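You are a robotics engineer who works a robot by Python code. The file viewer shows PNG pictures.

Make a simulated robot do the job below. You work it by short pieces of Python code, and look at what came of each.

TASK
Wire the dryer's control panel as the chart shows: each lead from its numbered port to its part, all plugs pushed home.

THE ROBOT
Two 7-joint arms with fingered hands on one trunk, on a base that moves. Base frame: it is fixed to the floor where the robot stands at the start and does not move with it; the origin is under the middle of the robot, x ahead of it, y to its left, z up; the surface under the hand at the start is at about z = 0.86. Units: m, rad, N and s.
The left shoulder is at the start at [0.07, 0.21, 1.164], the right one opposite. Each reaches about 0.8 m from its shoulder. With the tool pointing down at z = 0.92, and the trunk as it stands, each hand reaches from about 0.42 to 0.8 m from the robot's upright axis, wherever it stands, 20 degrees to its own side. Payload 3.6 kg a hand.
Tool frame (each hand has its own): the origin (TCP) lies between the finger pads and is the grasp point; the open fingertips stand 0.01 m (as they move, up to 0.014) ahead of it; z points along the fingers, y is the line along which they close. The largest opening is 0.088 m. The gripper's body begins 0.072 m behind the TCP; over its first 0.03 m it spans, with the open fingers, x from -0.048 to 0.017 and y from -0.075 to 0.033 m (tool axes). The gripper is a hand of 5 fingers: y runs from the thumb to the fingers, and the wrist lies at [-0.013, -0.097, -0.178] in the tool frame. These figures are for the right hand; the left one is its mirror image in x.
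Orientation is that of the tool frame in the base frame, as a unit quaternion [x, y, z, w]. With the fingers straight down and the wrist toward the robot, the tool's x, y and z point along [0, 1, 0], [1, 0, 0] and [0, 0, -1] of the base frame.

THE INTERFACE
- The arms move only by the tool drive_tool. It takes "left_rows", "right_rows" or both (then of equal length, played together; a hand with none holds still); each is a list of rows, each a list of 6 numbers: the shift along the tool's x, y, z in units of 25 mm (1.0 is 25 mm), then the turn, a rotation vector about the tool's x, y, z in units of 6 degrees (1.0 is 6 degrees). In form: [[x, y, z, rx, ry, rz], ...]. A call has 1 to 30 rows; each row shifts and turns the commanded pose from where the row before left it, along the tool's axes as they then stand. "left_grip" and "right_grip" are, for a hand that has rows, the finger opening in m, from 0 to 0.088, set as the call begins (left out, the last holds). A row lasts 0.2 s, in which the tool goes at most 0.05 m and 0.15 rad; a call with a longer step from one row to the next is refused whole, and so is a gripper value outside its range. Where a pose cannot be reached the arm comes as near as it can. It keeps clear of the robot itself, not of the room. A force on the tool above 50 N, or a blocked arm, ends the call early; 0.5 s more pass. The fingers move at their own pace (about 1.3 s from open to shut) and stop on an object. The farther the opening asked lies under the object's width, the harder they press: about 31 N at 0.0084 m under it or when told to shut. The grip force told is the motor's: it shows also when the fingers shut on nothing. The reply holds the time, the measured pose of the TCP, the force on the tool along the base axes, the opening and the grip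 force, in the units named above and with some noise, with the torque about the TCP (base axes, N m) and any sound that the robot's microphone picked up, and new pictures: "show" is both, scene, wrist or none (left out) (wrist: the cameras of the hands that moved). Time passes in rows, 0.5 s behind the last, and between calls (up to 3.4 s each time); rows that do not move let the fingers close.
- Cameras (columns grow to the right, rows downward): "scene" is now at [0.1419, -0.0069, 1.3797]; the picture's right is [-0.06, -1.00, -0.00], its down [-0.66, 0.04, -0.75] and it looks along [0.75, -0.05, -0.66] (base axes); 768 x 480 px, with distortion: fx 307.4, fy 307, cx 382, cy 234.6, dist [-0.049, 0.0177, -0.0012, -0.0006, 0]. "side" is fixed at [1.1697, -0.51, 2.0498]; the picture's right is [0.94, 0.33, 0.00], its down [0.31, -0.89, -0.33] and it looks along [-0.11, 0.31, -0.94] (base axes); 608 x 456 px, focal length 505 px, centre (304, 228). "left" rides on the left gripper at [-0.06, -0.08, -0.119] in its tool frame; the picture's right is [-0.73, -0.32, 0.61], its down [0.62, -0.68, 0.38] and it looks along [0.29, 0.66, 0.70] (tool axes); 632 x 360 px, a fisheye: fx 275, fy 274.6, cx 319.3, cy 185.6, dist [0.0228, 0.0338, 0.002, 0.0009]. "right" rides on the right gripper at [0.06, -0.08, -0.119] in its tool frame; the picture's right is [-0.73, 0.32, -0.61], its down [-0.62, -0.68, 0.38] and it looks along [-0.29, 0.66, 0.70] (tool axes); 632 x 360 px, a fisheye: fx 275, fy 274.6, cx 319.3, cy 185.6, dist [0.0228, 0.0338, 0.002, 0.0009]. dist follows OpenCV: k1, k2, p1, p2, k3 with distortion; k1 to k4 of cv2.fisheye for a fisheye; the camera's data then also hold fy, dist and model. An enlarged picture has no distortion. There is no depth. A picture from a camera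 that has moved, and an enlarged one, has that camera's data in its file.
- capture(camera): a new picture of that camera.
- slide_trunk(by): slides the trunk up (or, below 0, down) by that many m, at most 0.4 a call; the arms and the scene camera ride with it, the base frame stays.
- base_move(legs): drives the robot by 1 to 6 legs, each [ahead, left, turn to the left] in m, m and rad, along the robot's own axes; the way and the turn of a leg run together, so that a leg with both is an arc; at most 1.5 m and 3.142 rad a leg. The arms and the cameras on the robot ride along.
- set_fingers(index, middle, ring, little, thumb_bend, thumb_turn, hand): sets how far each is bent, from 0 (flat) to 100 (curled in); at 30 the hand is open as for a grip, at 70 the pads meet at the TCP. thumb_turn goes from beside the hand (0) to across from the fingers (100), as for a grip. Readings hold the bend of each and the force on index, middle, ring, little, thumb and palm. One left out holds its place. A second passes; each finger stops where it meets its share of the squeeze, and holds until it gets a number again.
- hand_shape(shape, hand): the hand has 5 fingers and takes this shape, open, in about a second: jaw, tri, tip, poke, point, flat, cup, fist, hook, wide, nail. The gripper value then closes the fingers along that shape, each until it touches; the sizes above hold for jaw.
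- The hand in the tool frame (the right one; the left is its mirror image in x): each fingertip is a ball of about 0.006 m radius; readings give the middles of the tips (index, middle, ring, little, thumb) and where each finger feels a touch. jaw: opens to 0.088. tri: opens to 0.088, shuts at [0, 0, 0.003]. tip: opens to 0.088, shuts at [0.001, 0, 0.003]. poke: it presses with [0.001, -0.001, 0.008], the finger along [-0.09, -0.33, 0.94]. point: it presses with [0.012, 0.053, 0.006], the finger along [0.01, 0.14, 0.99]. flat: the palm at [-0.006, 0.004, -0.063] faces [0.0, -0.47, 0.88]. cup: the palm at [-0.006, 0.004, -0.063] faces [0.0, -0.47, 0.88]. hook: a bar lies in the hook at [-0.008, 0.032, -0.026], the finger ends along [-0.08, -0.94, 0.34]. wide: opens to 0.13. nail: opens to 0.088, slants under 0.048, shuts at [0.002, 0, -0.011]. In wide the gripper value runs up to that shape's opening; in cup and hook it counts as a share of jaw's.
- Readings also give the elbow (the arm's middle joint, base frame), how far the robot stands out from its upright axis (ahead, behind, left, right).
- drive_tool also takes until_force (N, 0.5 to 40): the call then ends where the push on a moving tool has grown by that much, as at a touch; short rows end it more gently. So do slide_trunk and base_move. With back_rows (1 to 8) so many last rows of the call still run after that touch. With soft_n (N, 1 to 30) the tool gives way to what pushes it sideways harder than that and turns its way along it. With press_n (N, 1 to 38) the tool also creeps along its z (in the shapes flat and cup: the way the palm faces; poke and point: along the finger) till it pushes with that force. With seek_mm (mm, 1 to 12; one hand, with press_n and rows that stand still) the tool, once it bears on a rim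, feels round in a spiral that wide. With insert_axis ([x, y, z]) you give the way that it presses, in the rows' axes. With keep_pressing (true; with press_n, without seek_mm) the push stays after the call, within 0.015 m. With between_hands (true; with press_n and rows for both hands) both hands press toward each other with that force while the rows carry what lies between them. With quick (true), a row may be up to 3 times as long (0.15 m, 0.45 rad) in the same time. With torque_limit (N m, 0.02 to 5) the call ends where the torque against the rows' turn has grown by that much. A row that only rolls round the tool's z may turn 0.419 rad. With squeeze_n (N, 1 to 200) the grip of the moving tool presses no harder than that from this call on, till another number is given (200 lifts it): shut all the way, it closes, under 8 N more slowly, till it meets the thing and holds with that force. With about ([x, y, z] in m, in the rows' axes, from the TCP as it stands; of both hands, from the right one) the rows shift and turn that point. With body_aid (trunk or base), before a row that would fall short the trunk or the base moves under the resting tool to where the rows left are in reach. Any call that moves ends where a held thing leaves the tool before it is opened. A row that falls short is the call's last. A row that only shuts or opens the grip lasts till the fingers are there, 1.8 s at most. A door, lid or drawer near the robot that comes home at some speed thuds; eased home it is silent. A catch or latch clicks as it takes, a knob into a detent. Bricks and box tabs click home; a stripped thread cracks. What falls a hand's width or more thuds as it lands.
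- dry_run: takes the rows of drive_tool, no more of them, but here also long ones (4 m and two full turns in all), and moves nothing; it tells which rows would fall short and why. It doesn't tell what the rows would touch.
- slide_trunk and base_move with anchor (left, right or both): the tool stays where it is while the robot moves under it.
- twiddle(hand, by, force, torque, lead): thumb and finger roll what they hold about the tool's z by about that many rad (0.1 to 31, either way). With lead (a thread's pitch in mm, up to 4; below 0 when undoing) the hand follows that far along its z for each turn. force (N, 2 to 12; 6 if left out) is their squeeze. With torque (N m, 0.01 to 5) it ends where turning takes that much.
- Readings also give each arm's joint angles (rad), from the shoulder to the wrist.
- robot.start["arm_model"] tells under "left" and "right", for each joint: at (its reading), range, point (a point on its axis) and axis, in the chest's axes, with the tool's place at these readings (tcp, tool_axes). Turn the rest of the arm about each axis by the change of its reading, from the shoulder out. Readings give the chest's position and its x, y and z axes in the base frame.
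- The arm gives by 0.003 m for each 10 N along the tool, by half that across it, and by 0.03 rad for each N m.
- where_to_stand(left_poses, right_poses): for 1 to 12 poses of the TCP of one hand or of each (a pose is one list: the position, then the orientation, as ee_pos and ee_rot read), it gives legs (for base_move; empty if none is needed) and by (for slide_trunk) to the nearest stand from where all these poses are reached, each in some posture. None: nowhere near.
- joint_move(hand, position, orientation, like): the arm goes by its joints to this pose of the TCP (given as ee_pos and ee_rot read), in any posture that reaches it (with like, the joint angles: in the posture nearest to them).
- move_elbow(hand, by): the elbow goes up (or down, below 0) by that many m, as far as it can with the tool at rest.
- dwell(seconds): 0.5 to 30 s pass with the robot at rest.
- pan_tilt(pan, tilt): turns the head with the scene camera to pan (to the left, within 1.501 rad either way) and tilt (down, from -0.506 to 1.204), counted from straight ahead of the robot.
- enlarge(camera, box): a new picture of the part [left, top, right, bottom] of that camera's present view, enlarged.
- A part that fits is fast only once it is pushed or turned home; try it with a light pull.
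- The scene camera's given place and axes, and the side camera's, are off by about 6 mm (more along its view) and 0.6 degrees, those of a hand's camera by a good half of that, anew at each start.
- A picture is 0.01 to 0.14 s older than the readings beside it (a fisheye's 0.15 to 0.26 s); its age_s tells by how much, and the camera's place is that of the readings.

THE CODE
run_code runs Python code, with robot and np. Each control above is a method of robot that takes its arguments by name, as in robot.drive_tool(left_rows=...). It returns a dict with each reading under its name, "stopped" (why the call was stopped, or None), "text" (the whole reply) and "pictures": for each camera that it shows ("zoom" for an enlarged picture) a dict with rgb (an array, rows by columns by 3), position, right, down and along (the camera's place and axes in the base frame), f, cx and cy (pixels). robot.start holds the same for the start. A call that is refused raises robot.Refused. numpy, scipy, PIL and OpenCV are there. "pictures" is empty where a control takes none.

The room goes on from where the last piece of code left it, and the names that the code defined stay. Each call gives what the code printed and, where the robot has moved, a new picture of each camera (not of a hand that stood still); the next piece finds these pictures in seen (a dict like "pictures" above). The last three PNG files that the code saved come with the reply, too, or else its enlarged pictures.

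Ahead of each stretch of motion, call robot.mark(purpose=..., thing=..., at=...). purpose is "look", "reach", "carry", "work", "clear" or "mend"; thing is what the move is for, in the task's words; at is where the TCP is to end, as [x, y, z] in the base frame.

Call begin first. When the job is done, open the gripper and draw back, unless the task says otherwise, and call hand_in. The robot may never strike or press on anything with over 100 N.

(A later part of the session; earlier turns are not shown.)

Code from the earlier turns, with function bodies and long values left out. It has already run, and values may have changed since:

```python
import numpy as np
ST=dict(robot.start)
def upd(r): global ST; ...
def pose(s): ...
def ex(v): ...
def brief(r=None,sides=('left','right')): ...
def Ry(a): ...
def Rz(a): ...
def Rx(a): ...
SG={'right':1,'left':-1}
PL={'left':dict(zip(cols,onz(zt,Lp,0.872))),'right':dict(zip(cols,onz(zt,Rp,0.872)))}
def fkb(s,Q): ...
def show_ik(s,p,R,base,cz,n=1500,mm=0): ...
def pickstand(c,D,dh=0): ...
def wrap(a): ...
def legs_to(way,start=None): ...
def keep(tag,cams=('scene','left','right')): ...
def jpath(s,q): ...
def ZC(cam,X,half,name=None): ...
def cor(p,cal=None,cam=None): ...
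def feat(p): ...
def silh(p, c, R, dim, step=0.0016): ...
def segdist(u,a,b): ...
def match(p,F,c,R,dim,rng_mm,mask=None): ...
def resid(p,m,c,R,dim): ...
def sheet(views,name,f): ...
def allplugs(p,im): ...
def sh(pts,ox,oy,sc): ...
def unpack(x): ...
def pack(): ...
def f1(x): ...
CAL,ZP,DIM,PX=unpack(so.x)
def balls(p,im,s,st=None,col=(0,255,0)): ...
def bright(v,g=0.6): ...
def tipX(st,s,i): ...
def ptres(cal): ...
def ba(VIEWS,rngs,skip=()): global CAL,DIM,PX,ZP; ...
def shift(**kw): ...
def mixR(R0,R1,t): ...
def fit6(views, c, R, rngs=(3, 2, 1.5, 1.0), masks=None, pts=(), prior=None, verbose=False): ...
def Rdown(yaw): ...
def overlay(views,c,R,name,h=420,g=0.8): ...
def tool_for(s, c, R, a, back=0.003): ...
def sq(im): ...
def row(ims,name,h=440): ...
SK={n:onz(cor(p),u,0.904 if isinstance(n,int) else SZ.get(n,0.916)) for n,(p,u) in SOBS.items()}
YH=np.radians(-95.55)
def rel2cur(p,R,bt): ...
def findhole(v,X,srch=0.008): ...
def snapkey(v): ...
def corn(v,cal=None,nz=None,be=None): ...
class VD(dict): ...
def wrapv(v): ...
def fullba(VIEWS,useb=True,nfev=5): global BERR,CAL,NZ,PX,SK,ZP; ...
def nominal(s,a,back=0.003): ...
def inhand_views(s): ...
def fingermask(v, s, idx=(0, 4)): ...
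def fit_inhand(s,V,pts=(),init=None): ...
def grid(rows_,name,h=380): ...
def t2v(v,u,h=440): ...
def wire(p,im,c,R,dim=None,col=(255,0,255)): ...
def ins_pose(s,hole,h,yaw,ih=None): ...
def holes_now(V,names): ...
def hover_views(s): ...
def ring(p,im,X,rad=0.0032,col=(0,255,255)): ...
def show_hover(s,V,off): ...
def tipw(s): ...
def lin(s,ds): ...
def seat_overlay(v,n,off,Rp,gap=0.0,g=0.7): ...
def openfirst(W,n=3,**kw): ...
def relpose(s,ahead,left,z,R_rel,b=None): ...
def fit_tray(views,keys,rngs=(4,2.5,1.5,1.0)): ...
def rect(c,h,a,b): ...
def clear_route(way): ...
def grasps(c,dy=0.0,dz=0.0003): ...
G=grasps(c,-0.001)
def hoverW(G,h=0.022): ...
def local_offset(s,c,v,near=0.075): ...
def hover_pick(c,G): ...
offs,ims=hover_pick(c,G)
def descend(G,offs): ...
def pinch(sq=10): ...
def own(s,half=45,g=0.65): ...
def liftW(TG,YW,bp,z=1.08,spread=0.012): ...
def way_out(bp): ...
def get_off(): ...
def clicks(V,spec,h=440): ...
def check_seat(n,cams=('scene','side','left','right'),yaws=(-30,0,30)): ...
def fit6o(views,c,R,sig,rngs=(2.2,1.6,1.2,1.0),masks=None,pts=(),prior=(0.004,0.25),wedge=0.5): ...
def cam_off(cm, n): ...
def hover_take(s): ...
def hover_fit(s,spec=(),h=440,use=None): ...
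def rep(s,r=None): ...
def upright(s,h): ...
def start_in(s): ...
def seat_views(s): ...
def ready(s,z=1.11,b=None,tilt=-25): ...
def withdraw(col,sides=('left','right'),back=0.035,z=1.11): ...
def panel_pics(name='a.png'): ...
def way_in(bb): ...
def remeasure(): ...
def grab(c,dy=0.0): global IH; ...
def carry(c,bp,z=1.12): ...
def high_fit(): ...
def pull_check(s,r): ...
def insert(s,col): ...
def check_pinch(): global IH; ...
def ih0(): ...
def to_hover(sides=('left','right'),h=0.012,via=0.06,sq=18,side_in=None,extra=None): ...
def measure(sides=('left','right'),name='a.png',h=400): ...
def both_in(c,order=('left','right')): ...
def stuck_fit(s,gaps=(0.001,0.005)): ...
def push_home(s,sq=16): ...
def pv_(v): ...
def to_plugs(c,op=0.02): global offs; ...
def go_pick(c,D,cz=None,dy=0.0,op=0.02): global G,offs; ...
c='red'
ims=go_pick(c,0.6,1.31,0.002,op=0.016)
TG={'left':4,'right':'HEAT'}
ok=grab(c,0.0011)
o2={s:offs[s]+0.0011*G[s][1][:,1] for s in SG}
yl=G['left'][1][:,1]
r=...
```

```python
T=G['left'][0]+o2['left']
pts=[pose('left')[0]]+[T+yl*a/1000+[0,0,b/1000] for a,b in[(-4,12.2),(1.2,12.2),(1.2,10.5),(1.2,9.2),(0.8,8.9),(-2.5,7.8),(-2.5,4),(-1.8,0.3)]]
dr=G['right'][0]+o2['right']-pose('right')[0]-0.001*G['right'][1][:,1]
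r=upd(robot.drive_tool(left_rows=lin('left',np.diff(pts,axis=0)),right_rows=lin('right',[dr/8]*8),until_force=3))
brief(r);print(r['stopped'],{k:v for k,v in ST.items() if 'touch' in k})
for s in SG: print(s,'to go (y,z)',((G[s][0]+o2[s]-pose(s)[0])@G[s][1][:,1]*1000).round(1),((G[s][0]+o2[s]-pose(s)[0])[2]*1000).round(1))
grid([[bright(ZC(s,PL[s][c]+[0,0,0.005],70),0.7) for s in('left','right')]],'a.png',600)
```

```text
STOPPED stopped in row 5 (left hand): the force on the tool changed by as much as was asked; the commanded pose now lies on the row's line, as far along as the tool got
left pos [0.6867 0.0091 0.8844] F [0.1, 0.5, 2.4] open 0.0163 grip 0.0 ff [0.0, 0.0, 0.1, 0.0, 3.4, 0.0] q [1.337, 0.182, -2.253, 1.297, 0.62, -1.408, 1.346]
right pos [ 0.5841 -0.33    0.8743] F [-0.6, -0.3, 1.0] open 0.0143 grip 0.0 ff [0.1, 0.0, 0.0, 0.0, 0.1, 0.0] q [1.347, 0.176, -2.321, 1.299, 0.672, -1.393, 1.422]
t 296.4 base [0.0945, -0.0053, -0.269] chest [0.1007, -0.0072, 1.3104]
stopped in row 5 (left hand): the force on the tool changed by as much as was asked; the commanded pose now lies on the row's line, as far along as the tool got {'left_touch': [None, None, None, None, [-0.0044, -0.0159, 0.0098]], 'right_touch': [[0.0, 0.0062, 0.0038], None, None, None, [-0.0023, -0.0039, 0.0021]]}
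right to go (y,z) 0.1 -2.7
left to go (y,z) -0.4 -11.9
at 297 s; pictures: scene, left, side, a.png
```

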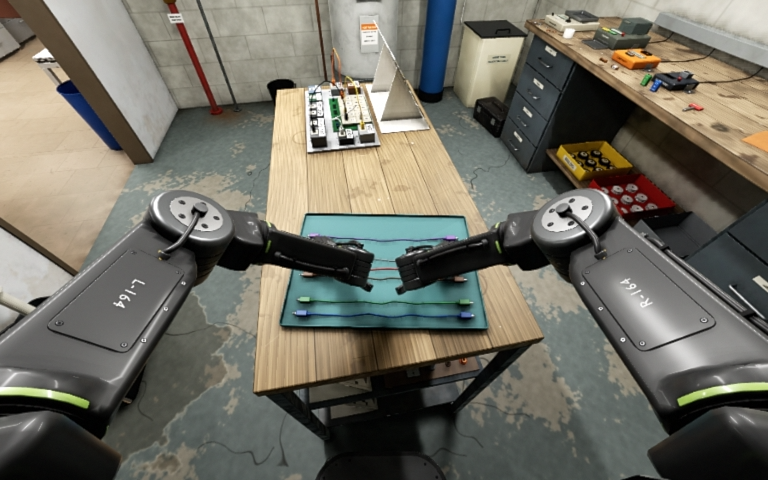

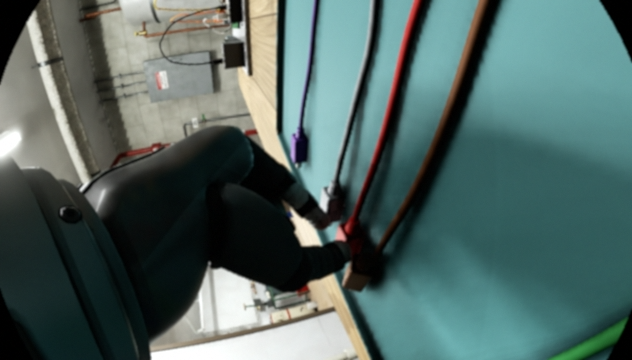

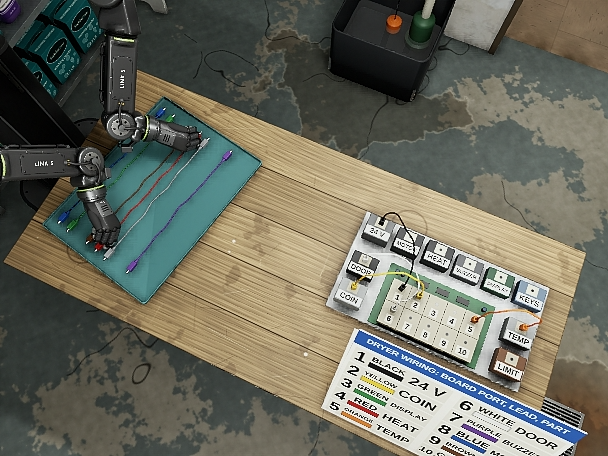

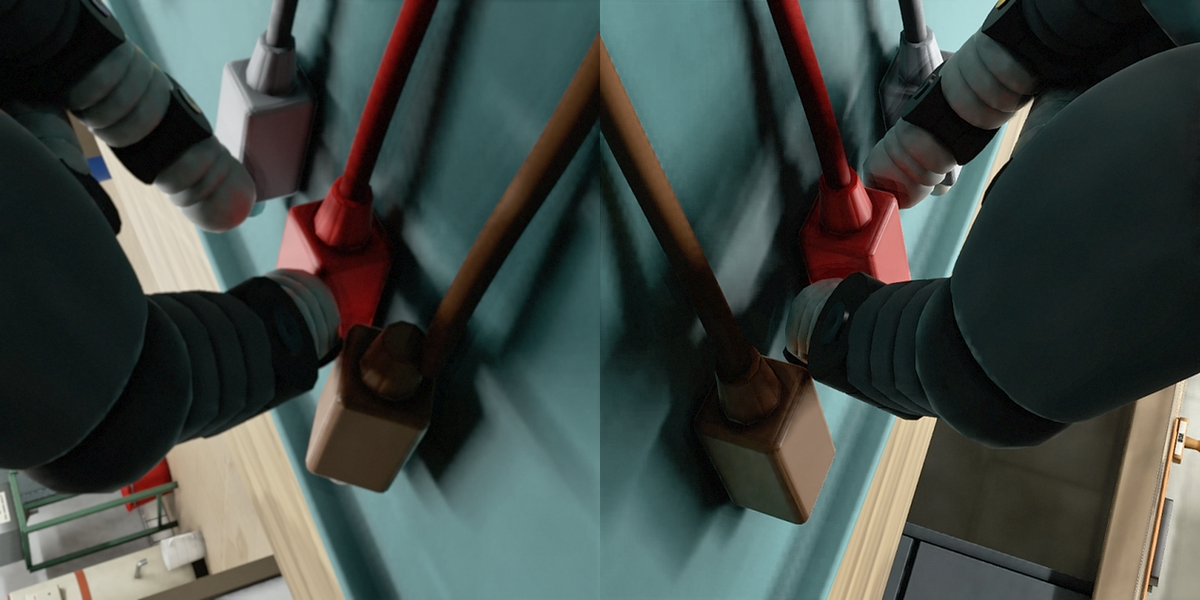

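```python
X=PL['left']['brown']+[0,0,0.003]
vs=[ZC('side',X,20),ZC('scene',X,18),ZC('left',X,55),ZC('right',X,20)]
ims=[bright(v,0.6) for v in vs]
for v,im in zip(vs,ims):
    for k in('brown','red'): wire(cor(v),im,np.r_[PX['left',k][:2],ZP],Rz(PX['left',k][2]))
grid([ims[:2],ims[2:]],'a.png',600);print(ST['left_fingertips'])
```

```text
Traceback (most recent call last):
  File "code96", line 5, in <module>
    for k in('brown','red'): wire(cor(v),im,np.r_[PX['left',k][:2],ZP],Rz(PX['left',k][2]))
                             ~~~~^^^^^^^^^^^^^^^^^^^^^^^^^^^^^^^^^^^^^^^^^^^^^^^^^^^^^^^^^^
  File "code48", line 9, in wire
    x=proj(p,np.array(PT)@R.T+c);r_=0.0025*sc;d.ellipse([x[0]-r_,x[1]-r_,x[0]+r_,x[1]+r_],outline=col,width=2)
                                              ~~~~~~~~~^^^^^^^^^^^^^^^^^^^^^^^^^^^^^^^^^^^^^^^^^^^^^^^^^^^^^^^
ValueError: x1 must be greater than or equal to x0
at 297 s; pictures: 804_zoom.png, 806_zoom.png, 808_zoom.png
```

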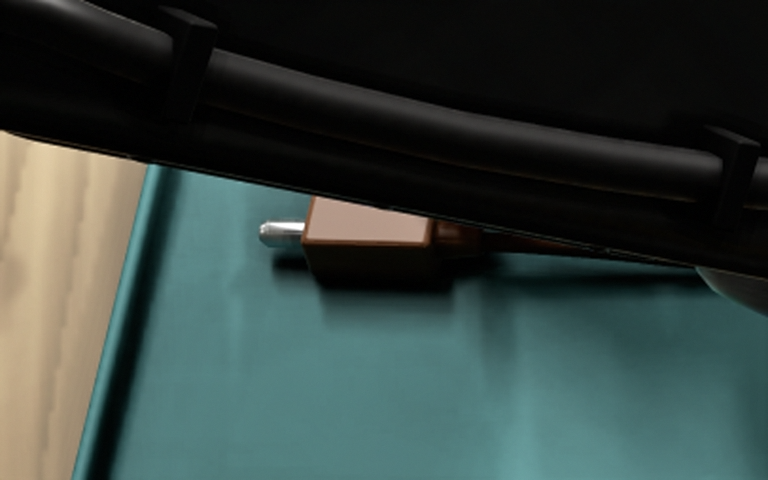

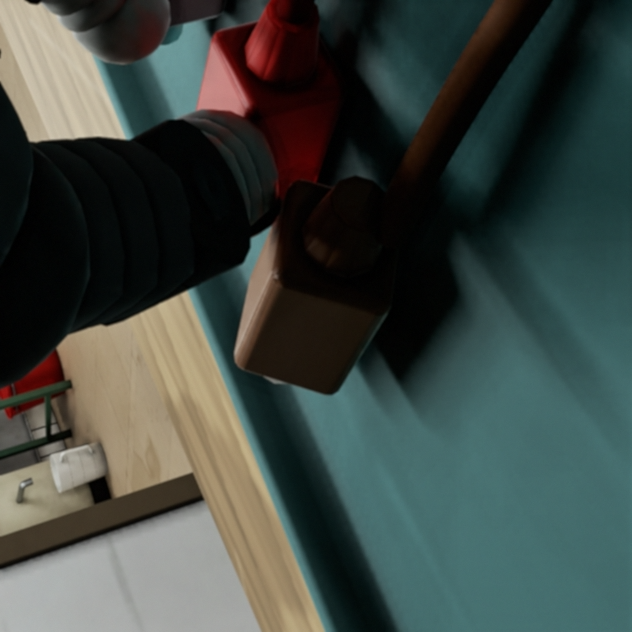

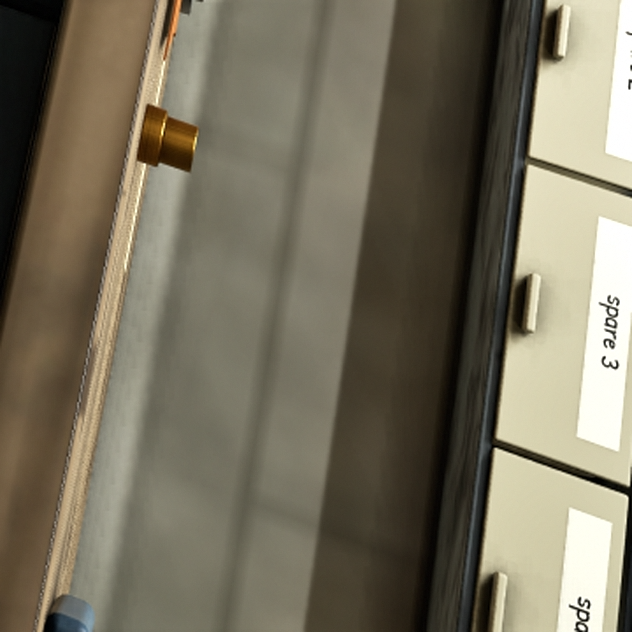

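```python
print(ST['left_fingertips'])
vs=[ZC('side',X,20),ZC('scene',X,18),ZC('left',X,55)]
Rb=Rz(PX['left','brown'][2]);out=[]
for rl in(-0.5,-0.25,0,0.25):
  for pt in(0,0.25):
    for yw in(0,0.2):
      try: out.append(fit6(vs[1:],np.r_[PX['left','brown'][:2],ZP+0.002],Rz(yw)@Rb@Ry(pt)@Rx(rl),prior=(0.004,0.5),rngs=(3,2,1.5,1)))
      except Exception as e: print(e)
c_,R_,e=min(out,key=lambda o:o[2]);print(sorted(round(o[2],3) for o in out))
print('centre - old',(Rb.T@(c_-np.r_[PX['left','brown'][:2],ZP])*1000).round(1),'R',(Rb.T@R_).round(2))
grid([[wire(cor(v),bright(v,0.55),c_,R_) for v in vs]],'a.png',520)
```

```text
[[0.0002, 0.0127, 0.0029], [0.0066, -0.0029, -0.0395], [0.0208, -0.0063, -0.046], [0.0312, -0.0067, -0.0522], [-0.001, -0.0142, 0.0024]]
[np.float64(0.025), np.float64(0.026), np.float64(0.028), np.float64(0.028), np.float64(0.03), np.float64(0.03), np.float64(0.032), np.float64(0.032), np.float64(0.033), np.float64(0.039), np.float64(0.04), np.float64(0.042), np.float64(0.043), np.float64(0.043), np.float64(0.044), np.float64(0.045)]
centre - old [ 1.3 -1.3  1.1] R [[ 0.99 -0.02 -0.1 ]
 [ 0.07  0.83  0.55]
 [ 0.08 -0.55  0.83]]
at 297 s; pictures: a.png
```

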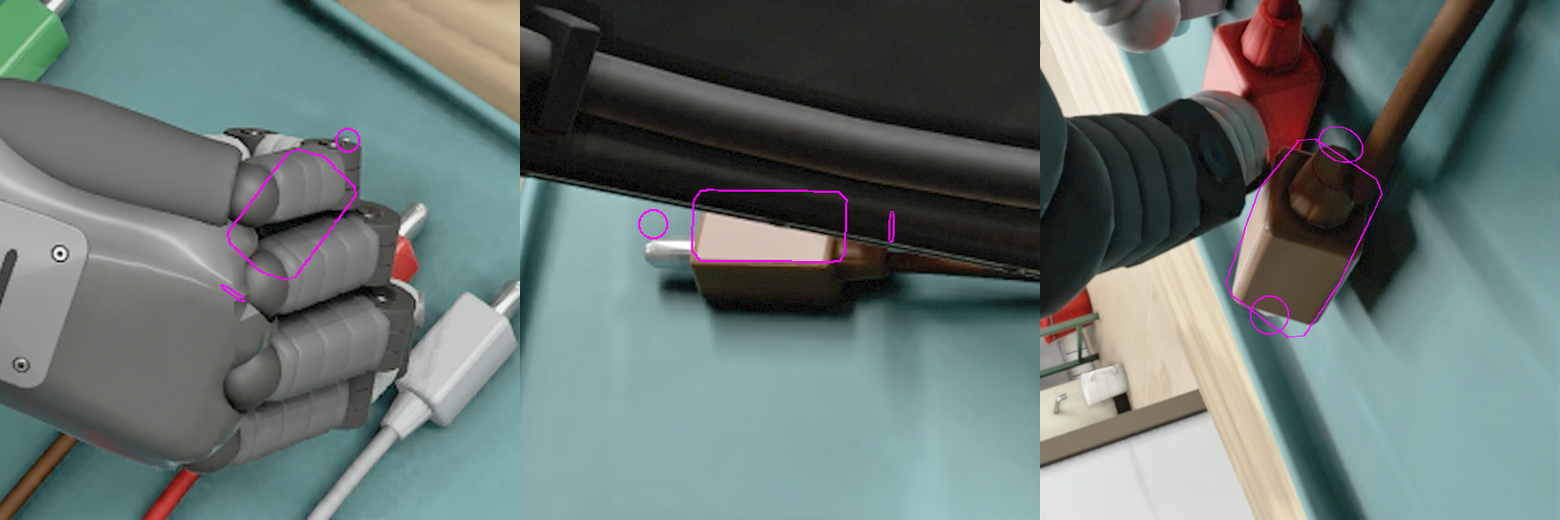

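```python
vs=[ZC('scene',X,30),ZC('left',X,60)]
ims=[bright(v,0.5) for v in vs]
for v,im in zip(vs,ims):
    for k in('brown','red','green'):
        try: wire(cor(v),im,np.r_[PX['left',k][:2],ZP],Rz(PX['left',k][2]))
        except Exception as e: pass
grid([ims],'a.png',700)
r=upd(robot.dwell(seconds=0.5));brief(r,('left',));print(ST['left_touch'],ST['left_fingertips'],r.get('left_mean force'))
```

```text
left pos [0.686  0.0074 0.8837] F [0.3, -0.3, 0.4] open 0.0145 grip 0.1 ff [0.0, 0.0, 0.0, 0.0, 0.0, 0.0] q [1.335, 0.182, -2.253, 1.299, 0.616, -1.408, 1.351]
t 297.6 base [0.0945, -0.0054, -0.269] chest [0.1012, -0.0075, 1.3104]
[None, None, None, None, [-0.0044, -0.0159, 0.0098]] [[0.0002, 0.0127, 0.0029], [0.0066, -0.0029, -0.0395], [0.0208, -0.0063, -0.046], [0.0312, -0.0067, -0.0522], [-0.0004, -0.015, 0.0026]] [-0.37, 0.02, -0.03]
at 298 s; pictures: scene, side, a.png
```

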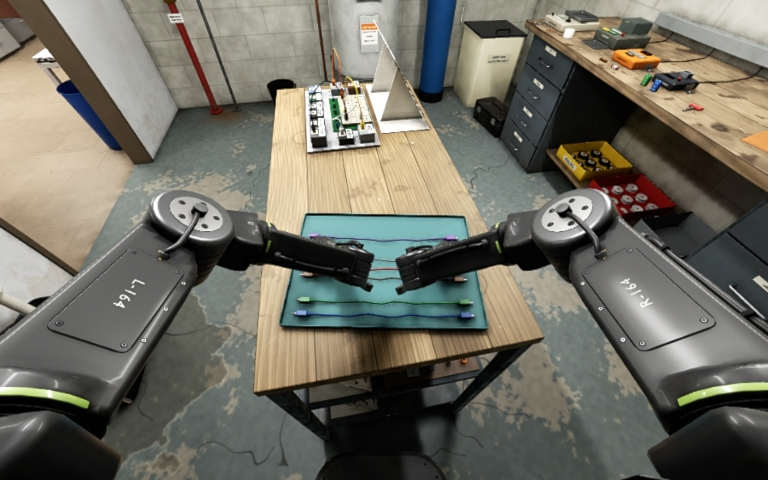

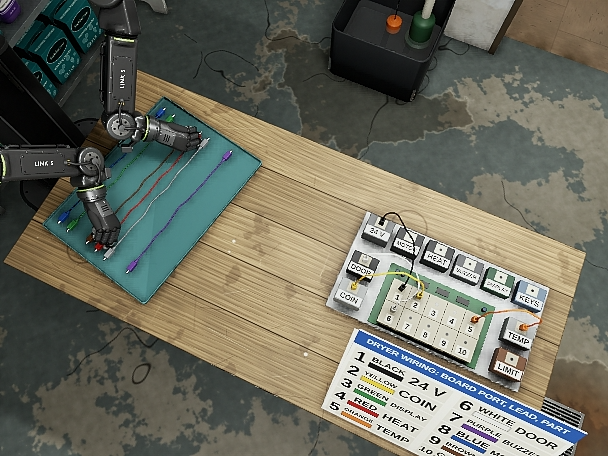

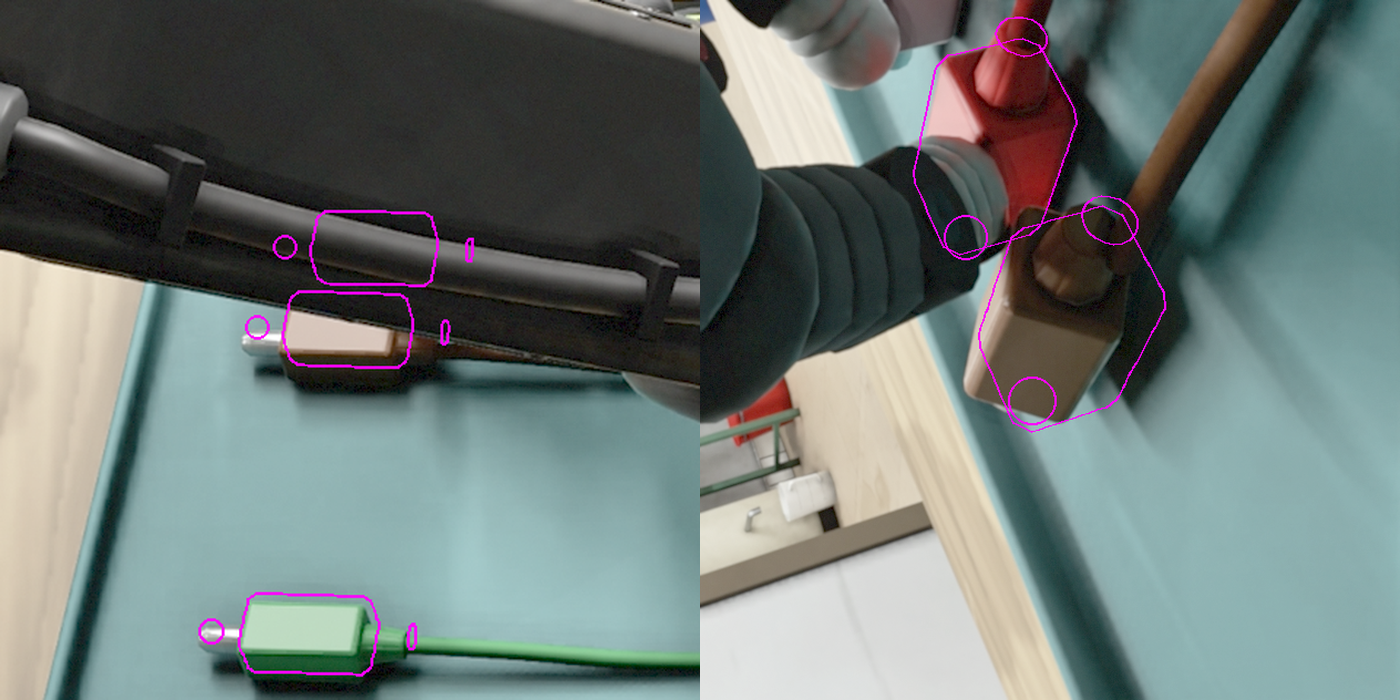

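```python
vs=[ZC('scene',X,30),ZC('left',X,75)]
ims=[bright(v,0.5) for v in vs]
for v,im in zip(vs,ims):
    for k in('brown','red','green'):
        try: wire(cor(v),im,np.r_[PX['left',k][:2],ZP],Rz(PX['left',k][2]))
        except Exception as e: pass
grid([ims],'a.png',600)
for s in SG: print(s,'to go (y,z)',((G[s][0]+o2[s]-pose(s)[0])@G[s][1][:,1]*1000).round(1),((G[s][0]+o2[s]-pose(s)[0])*1000).round(1))
```

```text
right to go (y,z) 0.0 [-0.1 -0.6 -2.8]
left to go (y,z) -0.3 [  0.1   1.2 -11.2]
at 298 s; pictures: a.png
```

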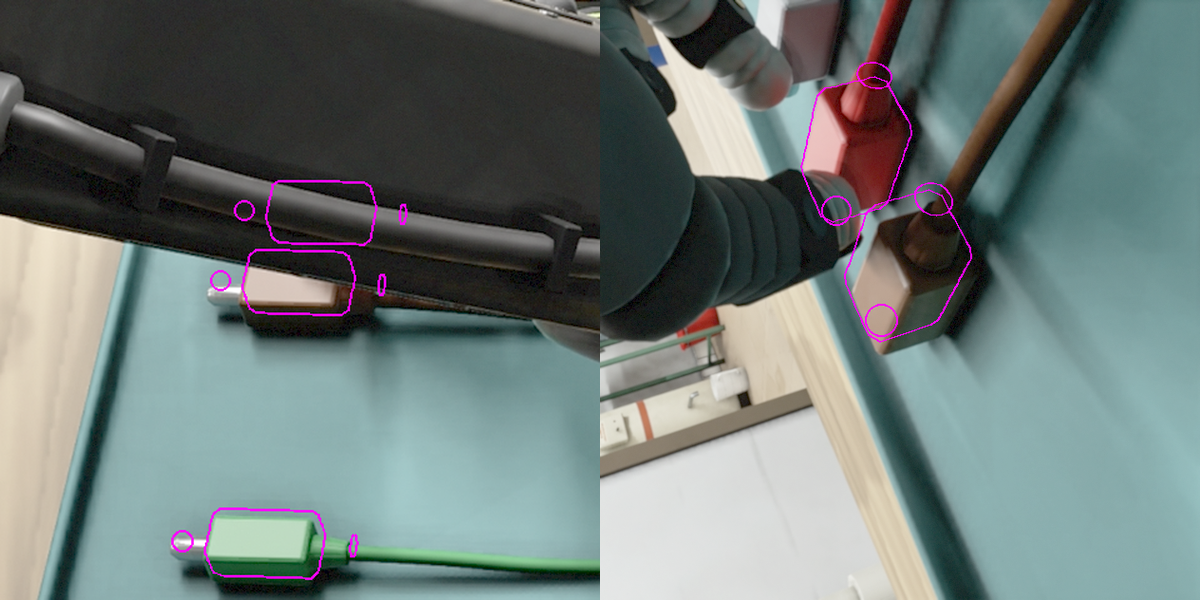

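```python
pts=[pose('left')[0]]+[T+yl*a/1000+[0,0,b/1000] for a,b in[(0.3,9),(-0.2,7),(-0.9,4.5),(-1,2),(-1,0)]]
dr=G['right'][0]+o2['right']-pose('right')[0]-0.0005*G['right'][1][:,1]+[0,0,0.0005]
r=upd(robot.drive_tool(left_rows=lin('left',np.diff(pts,axis=0)),right_rows=lin('right',[dr/5]*5),until_force=4.5))
brief(r)
tg={s:(G[s][0]+o2[s]-pose(s)[0]) for s in SG};print({s:(x*1000).round(1) for s,x in tg.items()})
if all(abs(x[2])<0.0022 for x in tg.values()):
    pinch();print(check_pinch())
grid([[bright(ZC(s,PL[s][c]+[0,0,0.005],70),0.7) for s in('left','right')]],'a.png',500)
```

```text
STOPPED stopped in row 5 (left hand): the force on the tool changed by as much as was asked; the commanded pose now lies on the row's line, as far along as the tool got
left pos [0.6846 0.0087 0.8759] F [-0.3, -0.1, 0.0] open 0.0145 grip 0.0 ff [0.0, 0.0, 0.0, 0.1, 0.0, 0.0] q [1.312, 0.178, -2.253, 1.276, 0.604, -1.398, 1.354]
right pos [ 0.5836 -0.3312  0.8728] F [-0.1, 0.1, 0.8] open 0.0175 grip 0.1 ff [1.0, 0.1, 0.0, 0.0, 0.0, 0.1] q [1.344, 0.176, -2.321, 1.295, 0.668, -1.393, 1.422]
t 299.5 base [0.0945, -0.0054, -0.269] chest [0.1009, -0.0075, 1.3104]
{'right': array([ 0.4,  0.4, -1.2]), 'left': array([ 1.5, -0.1, -3.4])}
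at 299 s; pictures: scene, right, left, side, a.png
```

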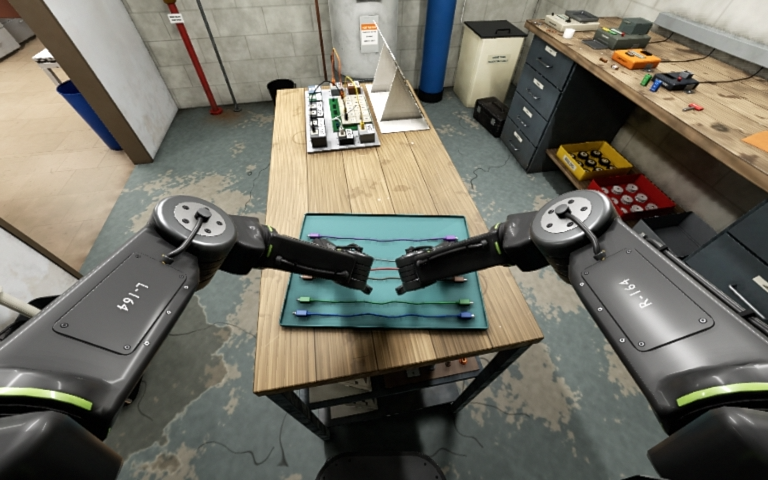

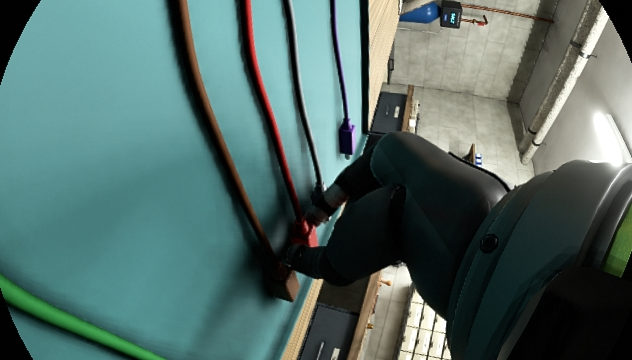

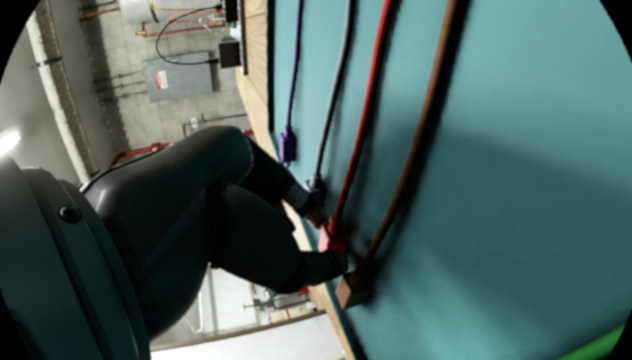

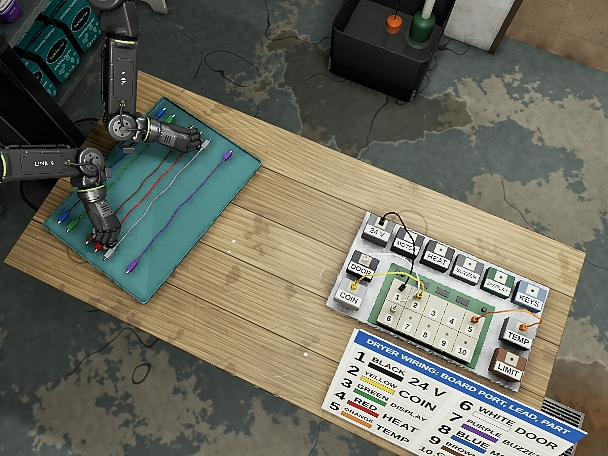

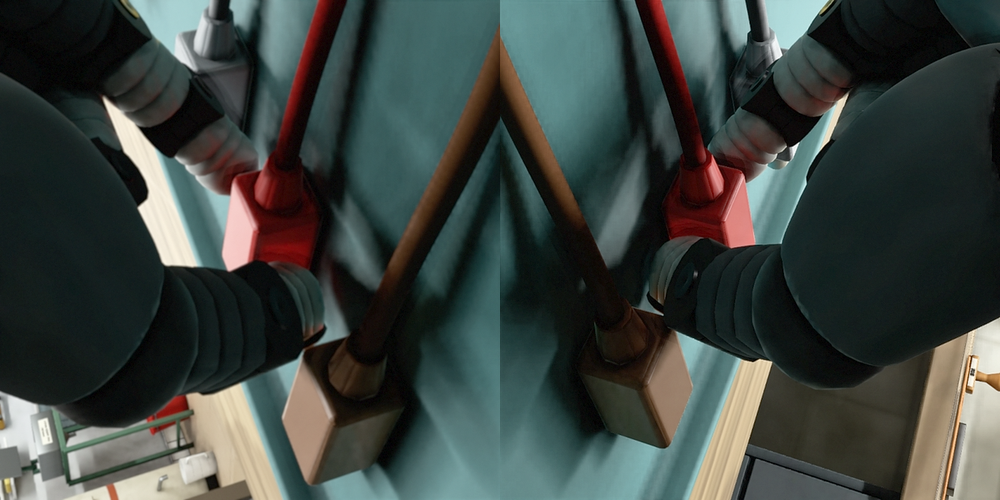

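```python
r=upd(robot.drive_tool(left_rows=lin('left',[[0,0,-0.0026]]),until_force=5));brief(r)
print({s:((G[s][0]+o2[s]-pose(s)[0])*1000).round(1) for s in SG})
pinch();ok=check_pinch();print(ok)
grid([[bright(ZC(s,PL[s][c]+[0,0,0.005],70),0.7) for s in('left','right')]],'a.png',500)
```

```text
left pos [0.6843 0.0094 0.873 ] F [0.1, -0.4, 0.2] open 0.0171 grip 0.0 ff [0.0, 0.0, 0.0, 0.1, 0.2, 0.1] q [1.306, 0.175, -2.253, 1.264, 0.6, -1.393, 1.354]
right pos [ 0.5839 -0.3312  0.8729] F [0.8, -0.1, 0.6] open 0.0183 grip 0.0 ff [0.1, 0.1, 0.1, 0.1, 0.0, 0.0] q [1.344, 0.176, -2.321, 1.295, 0.668, -1.391, 1.422]
t 300.3 base [0.0945, -0.0054, -0.269] chest [0.1012, -0.0075, 1.3104]
{'right': array([ 0.1,  0.4, -1.3]), 'left': array([ 1.8, -0.8, -0.5])}
right open 0.0106 grip 4.2 tips [0.0012, 0.0089, 0.004] [0.0, -0.0117, 0.0016] F [0.22, -0.04, 0.9]
left open 0.0063 grip 4.5 tips [0.0001, 0.0102, 0.0042] [-0.0007, -0.0108, 0.0016] F [0.41, -0.05, 1.64]
True
at 302 s; pictures: scene, right, left, side, a.png
```

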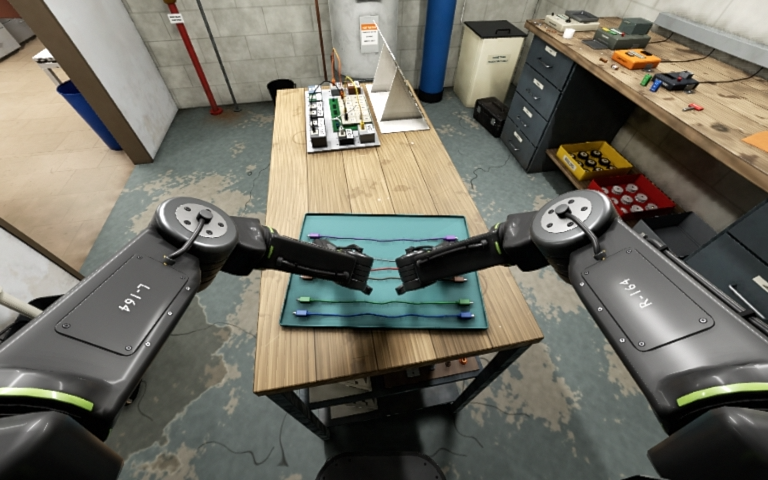

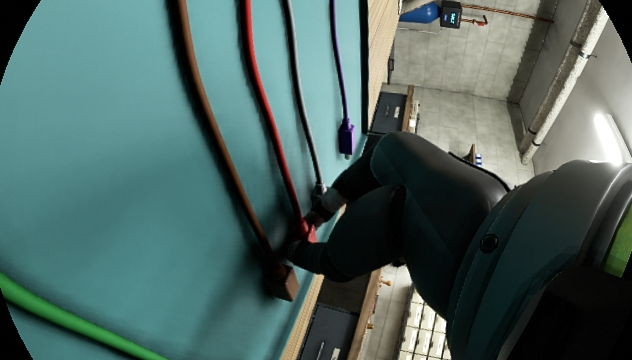

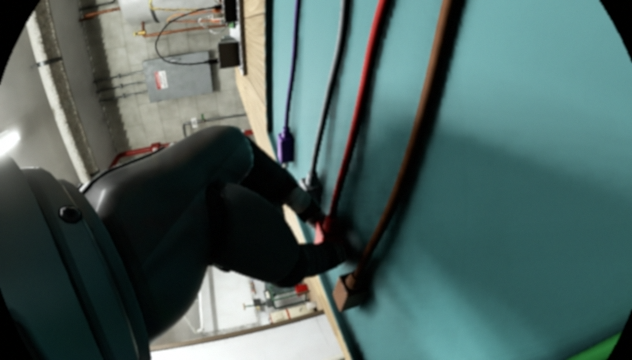

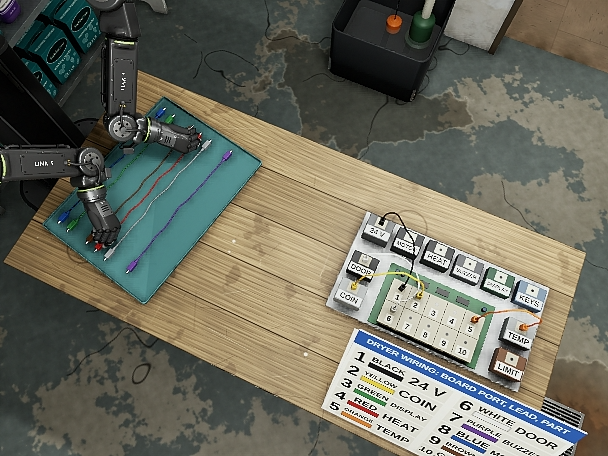

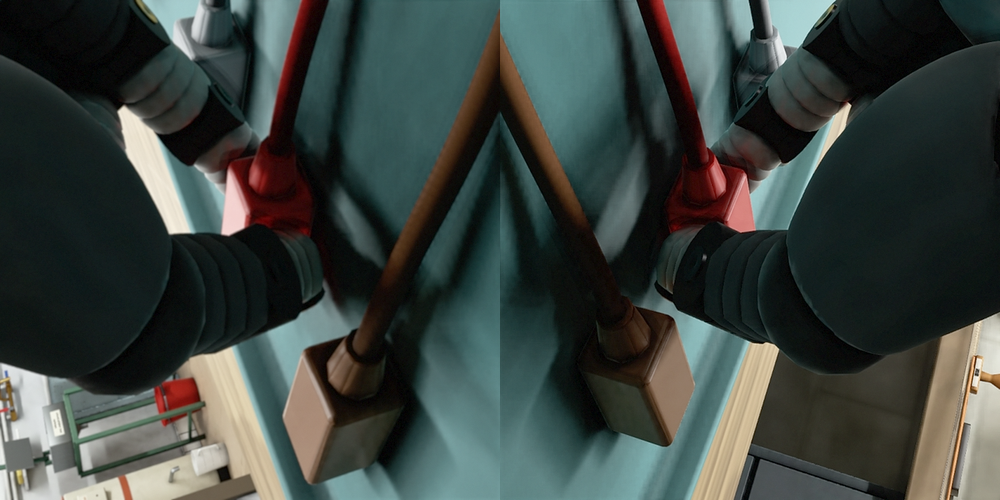

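```python
IH=ih0()
for b_ in[(1.43,0.365,YH),(1.43,0.39,YH)]:
  for s,yws in(('right',(0,-15,-30)),('left',(-30,-20))):
    for y_ in yws:
        p,R=ins_pose(s,SK[TG[s]],0.0,YH+np.radians(y_));print(b_[:2],s,y_);show_ik(s,p,R,b_,1.31,600,0.05)
print(ST['left_joint angles'] if 'left_joint angles' in ST else [k for k in ST])
```

```text
(1.43, 0.365) right 0
   elbow [1.11 0.28 1.02] m 0.55 [ 0.07  0.37 -0.5   1.92  0.51 -0.87  0.81]
   elbow [1.04 0.23 1.07] m 0.59 [ 0.33  0.64 -0.89  1.92  0.41 -0.7   1.28]
   elbow [1.01 0.19 1.12] m 0.59 [ 0.6   0.75 -1.25  1.92  0.26 -0.61  1.67]
   elbow [1.   0.14 1.17] m 0.59 [ 0.96  0.78 -1.69  1.92  0.04 -0.57  2.15]
   elbow [1.01 0.12 1.2 ] m 0.59 [ 1.14  0.75 -1.92  1.92 -0.09 -0.58  2.41]
   elbow [1.02 0.09 1.23] m 0.32 [ 1.31  0.68 -2.14  1.92 -0.21 -0.6   2.69]
   elbow [1.15 0.3  1.01] m 0.23 [ 0.    0.23 -0.37  1.92 -2.63  0.94 -2.5 ]
   elbow [1.1  0.27 1.03] m 0.22 [ 0.11  0.43 -0.57  1.92 -2.65  0.83 -2.24]
   elbow [1.04 0.23 1.08] m 0.12 [ 0.36  0.66 -0.93  1.92 -2.74  0.69 -1.82]
   elbow [1.05 0.06 1.27] m 0.08 [ 1.51  0.54 -2.42  1.93  2.78  0.66 -0.09]
   elbow [1.06 0.06 1.28] m 0.09 [ 1.55  0.51 -2.47  1.92  2.75  0.68 -0.02]
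(1.43, 0.365) right -15
   elbow [1.12 0.29 1.02] m 0.52 [ 0.03  0.36 -0.6   2.    0.08 -0.9   1.28]
   elbow [1.04 0.23 1.07] m 0.52 [ 0.37  0.64 -1.05  2.   -0.01 -0.88  1.83]
   elbow [1.02 0.17 1.12] m 0.52 [ 0.7   0.73 -1.45  2.   -0.07 -0.89  2.19]
   elbow [1.02 0.16 1.14] m 0.52 [ 0.78  0.73 -1.54  2.   -0.08 -0.9   2.27]
   elbow [1.02 0.12 1.18] m 0.48 [ 1.04  0.71 -1.85  2.   -0.12 -0.92  2.52]
   elbow [1.04 0.08 1.23] m 0.12 [ 1.34  0.58 -2.22  2.   -0.16 -0.96  2.88]
(1.43, 0.365) right -30
   elbow [1.21 0.34 1.  ] m 0.45 [-0.15  0.05 -0.45  2.02 -0.26 -0.96  1.27]
   elbow [1.11 0.27 1.03] m 0.33 [ 0.13  0.42 -0.84  2.02 -0.26 -1.09  1.81]
   elbow [1.05 0.2  1.08] m 0.24 [ 0.47  0.59 -1.24  2.02 -0.22 -1.17  2.2 ]
   elbow [1.04 0.14 1.13] m 0.18 [ 0.82  0.63 -1.63  2.02 -0.16 -1.23  2.51]
   elbow [1.05 0.1  1.18] m 0.15 [ 1.1   0.58 -1.96  2.02 -0.1  -1.26  2.78]
   elbow [1.13 0.02 1.28] m 0.06 [ 1.54  0.25 -2.51  2.02  0.05 -1.27 -2.94]
(1.43, 0.365) left -30
   elbow [1.71 0.04 1.12] m 0.54 [ 0.83  0.4  -0.97  0.92  1.81 -0.87 -0.33]
   elbow [1.71 0.04 1.13] m 0.56 [ 0.84  0.41 -1.01  0.92  1.85 -0.86 -0.33]
   elbow [ 1.71 -0.    1.2 ] m 0.61 [ 1.23  0.44 -1.95  0.92 -0.21  0.59  2.39]
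   elbow [ 1.7  -0.01  1.23] m 0.35 [ 1.34  0.39 -2.22  0.92  0.18  0.59  2.19]
   elbow [1.65 0.07 1.08] m 0.22 [ 0.64  0.15 -0.26  0.92 -1.97  1.2   2.79]
   elbow [1.72 0.03 1.15] m 0.68 [ 0.98  0.46 -1.35  0.92  2.18 -0.73 -0.42]
   elbow [1.72 0.01 1.18] m 0.38 [ 1.09  0.47 -1.62  0.92  2.48 -0.65 -0.53]
   elbow [ 1.68 -0.02  1.24] m 0.13 [ 1.41  0.32 -2.44  0.92 -2.63 -0.62 -1.11]
(1.43, 0.365) left -20
   elbow [1.69 0.09 1.07] m 0.45 [ 0.57  0.28 -0.47  1.12  1.25 -0.97 -0.08]
   elbow [1.74 0.06 1.12] m 0.77 [ 0.8   0.5  -1.07  1.12  1.72 -0.65 -0.04]
   elbow [1.74 0.04 1.14] m 0.86 [ 0.89  0.54 -1.26  1.12  1.9  -0.56 -0.08]
   elbow [1.74 0.   1.22] m 0.56 [ 1.27  0.51 -2.01  1.12 -0.12  0.33  2.43]
   elbow [ 1.73 -0.    1.23] m 0.45 [ 1.32  0.49 -2.11  1.12  0.12  0.33  2.26]
   elbow [1.61 0.11 1.06] m 0.14 [ 0.5  -0.05  0.1   1.12 -2.35  1.26  2.86]
   elbow [1.75 0.04 1.15] m 0.89 [ 0.93  0.54 -1.34  1.12  1.97 -0.52 -0.1 ]
   elbow [1.75 0.02 1.18] m 0.54 [ 1.08  0.56 -1.63  1.12  2.33 -0.41 -0.27]
   elbow [ 1.71 -0.01  1.24] m 0.25 [ 1.41  0.43 -2.32  1.12 -2.59 -0.36 -1.17]
(1.43, 0.39) right 0
   elbow [1.12 0.28 1.02] m 0.56 [ 0.15  0.35 -0.52  1.84  0.54 -0.86  0.8 ]
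   elbow [1.05 0.24 1.07] m 0.67 [ 0.4   0.61 -0.91  1.84  0.47 -0.68  1.25]
   elbow [1.02 0.2  1.12] m 0.67 [ 0.68  0.72 -1.29  1.84  0.33 -0.58  1.65]
   elbow [1.01 0.16 1.17] m 0.67 [ 0.98  0.74 -1.68  1.84  0.12 -0.52  2.09]
   elbow [1.01 0.14 1.2 ] m 0.67 [ 1.13  0.72 -1.86  1.84  0.   -0.52  2.33]
   elbow [1.02 0.12 1.23] m 0.36 [ 1.31  0.66 -2.1   1.84 -0.16 -0.53  2.64]
   elbow [1.12 0.29 1.02] m 0.26 [ 0.14  0.33 -0.49  1.84 -2.6   0.87 -2.38]
   elbow [1.11 0.28 1.03] m 0.26 [ 0.17  0.38 -0.55  1.84 -2.6   0.84 -2.3 ]
   elbow [1.04 0.23 1.08] m 0.18 [ 0.43  0.63 -0.95  1.84 -2.68  0.67 -1.85]
   elbow [1.05 0.08 1.27] m 0.07 [ 1.51  0.52 -2.4   1.84  2.79  0.59 -0.08]
   elbow [1.06 0.08 1.28] m 0.10 [ 1.54  0.5  -2.43  1.84  2.77  0.6  -0.02]
(1.43, 0.39) right -15
   elbow [1.11 0.29 1.02] m 0.53 [ 0.13  0.37 -0.64  1.92  0.12 -0.88  1.31]
   elbow [1.05 0.23 1.07] m 0.56 [ 0.43  0.61 -1.05  1.92  0.05 -0.85  1.79]
   elbow [1.03 0.2  1.11] m 0.57 [ 0.66  0.68 -1.33  1.92 -0.   -0.85  2.07]
   elbow [1.03 0.19 1.13] m 0.57 [ 0.74  0.69 -1.44  1.92 -0.02 -0.85  2.16]
   elbow [1.02 0.14 1.18] m 0.52 [ 1.04  0.68 -1.8   1.92 -0.07 -0.86  2.48]
   elbow [1.04 0.1  1.23] m 0.20 [ 1.3   0.59 -2.13  1.92 -0.11 -0.88  2.8 ]
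(1.43, 0.39) right -30
   elbow [1.21 0.33 1.  ] m 0.45 [-0.06  0.06 -0.46  1.94 -0.23 -0.96  1.3 ]
   elbow [1.12 0.28 1.03] m 0.35 [ 0.18  0.37 -0.8   1.94 -0.22 -1.06  1.77]
   elbow [1.06 0.21 1.09] m 0.27 [ 0.56  0.58 -1.28  1.94 -0.16 -1.14  2.23]
   elbow [1.05 0.16 1.13] m 0.24 [ 0.84  0.61 -1.61  1.94 -0.11 -1.18  2.49]
   elbow [1.05 0.12 1.18] m 0.22 [ 1.08  0.57 -1.89  1.94 -0.06 -1.19  2.72]
   elbow [1.13 0.05 1.29] m 0.05 [ 1.56  0.25 -2.5   1.94  0.08 -1.19 -2.95]
(1.43, 0.39) left -30
   elbow [1.66 0.06 1.12] m 0.37 [ 0.83  0.22 -0.64  0.67  1.56 -1.04 -0.44]
   elbow [1.68 0.05 1.14] m 0.48 [ 0.91  0.3  -0.97  0.67  1.88 -0.93 -0.46]
   elbow [1.68 0.02 1.2 ] m 0.61 [ 1.21  0.33 -1.96  0.67 -0.16  0.73  2.36]
   elbow [1.64 0.07 1.11] m 0.26 [ 0.78  0.12 -0.29  0.67 -1.91  1.16  2.67]
   elbow [1.68 0.04 1.16] m 0.59 [ 1.02  0.34 -1.35  0.67  2.27 -0.82 -0.54]
   elbow [1.68 0.03 1.18] m 0.23 [ 1.12  0.35 -1.67  0.67  2.63 -0.76 -0.65]
(1.43, 0.39) left -20
   elbow [1.71 0.07 1.12] m 0.69 [ 0.82  0.41 -0.98  0.94  1.74 -0.73 -0.16]
   elbow [1.72 0.06 1.14] m 0.76 [ 0.89  0.44 -1.15  0.94  1.9  -0.66 -0.18]
   elbow [1.71 0.02 1.21] m 0.57 [ 1.25  0.44 -2.    0.94 -0.11  0.43  2.43]
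   elbow [1.7  0.01 1.23] m 0.32 [ 1.35  0.38 -2.25  0.94  0.34  0.45  2.17]
   elbow [1.61 0.1  1.08] m 0.19 [ 0.61 -0.03  0.09  0.94 -2.32  1.21  2.81]
   elbow [1.72 0.05 1.15] m 0.81 [ 0.95  0.46 -1.3   0.94  2.05 -0.6  -0.23]
   elbow [1.72 0.04 1.18] m 0.39 [ 1.1   0.47 -1.64  0.94  2.47 -0.49 -0.4 ]
   elbow [1.69 0.01 1.24] m 0.21 [ 1.38  0.36 -2.34  0.94 -2.65 -0.46 -1.06]
[1.306, 0.175, -2.253, 1.264, 0.6, -1.395, 1.354]
at 302 s; pictures: none, as the robot has not moved
```

```python
YW={'left':YH-np.radians(30),'right':YH-np.radians(20)};bp=(1.43,0.36,YH)
carry(c,bp);IH=ih0();panel_pics('a.png')
for s in SG: print(s,ST[s+'_fingertips'][0],ST[s+'_fingertips'][4],pose(s)[0].round(3))
```

```text
left pos [ 0.6684 -0.0886  1.1202] F [-0.6, -0.4, -0.2] open 0.0056 grip 4.1 ff [4.3, 0.0, 0.1, 0.0, 4.3, 0.1] q [1.459, 0.752, -1.602, 1.463, 2.175, -0.707, 0.094]
right pos [ 0.518  -0.1594  1.1199] F [0.0, -0.1, 0.2] open 0.0111 grip 4.0 ff [3.6, 0.0, 0.0, 0.1, 3.7, 0.0] q [1.461, 0.815, -1.731, 2.435, 0.396, -1.264, 2.447]
t 306.0 base [0.0945, -0.0054, -0.269] chest [0.0997, -0.0065, 1.3093]
{'leg': 0.092, 'tub': 0.167, 'shelf': 0.08, 'top': 0.068}
None [1.4254, 0.3484, -1.681] None
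right [0.0011, 0.0095, 0.0027] [0.0013, -0.0118, 0.0026] [ 1.344 -0.097  1.12 ]
left [0.0, 0.0095, 0.0042] [0.0001, -0.0095, 0.002] [ 1.436 -0.234  1.12 ]
at 316 s; pictures: scene, right, left, side, a.png
```

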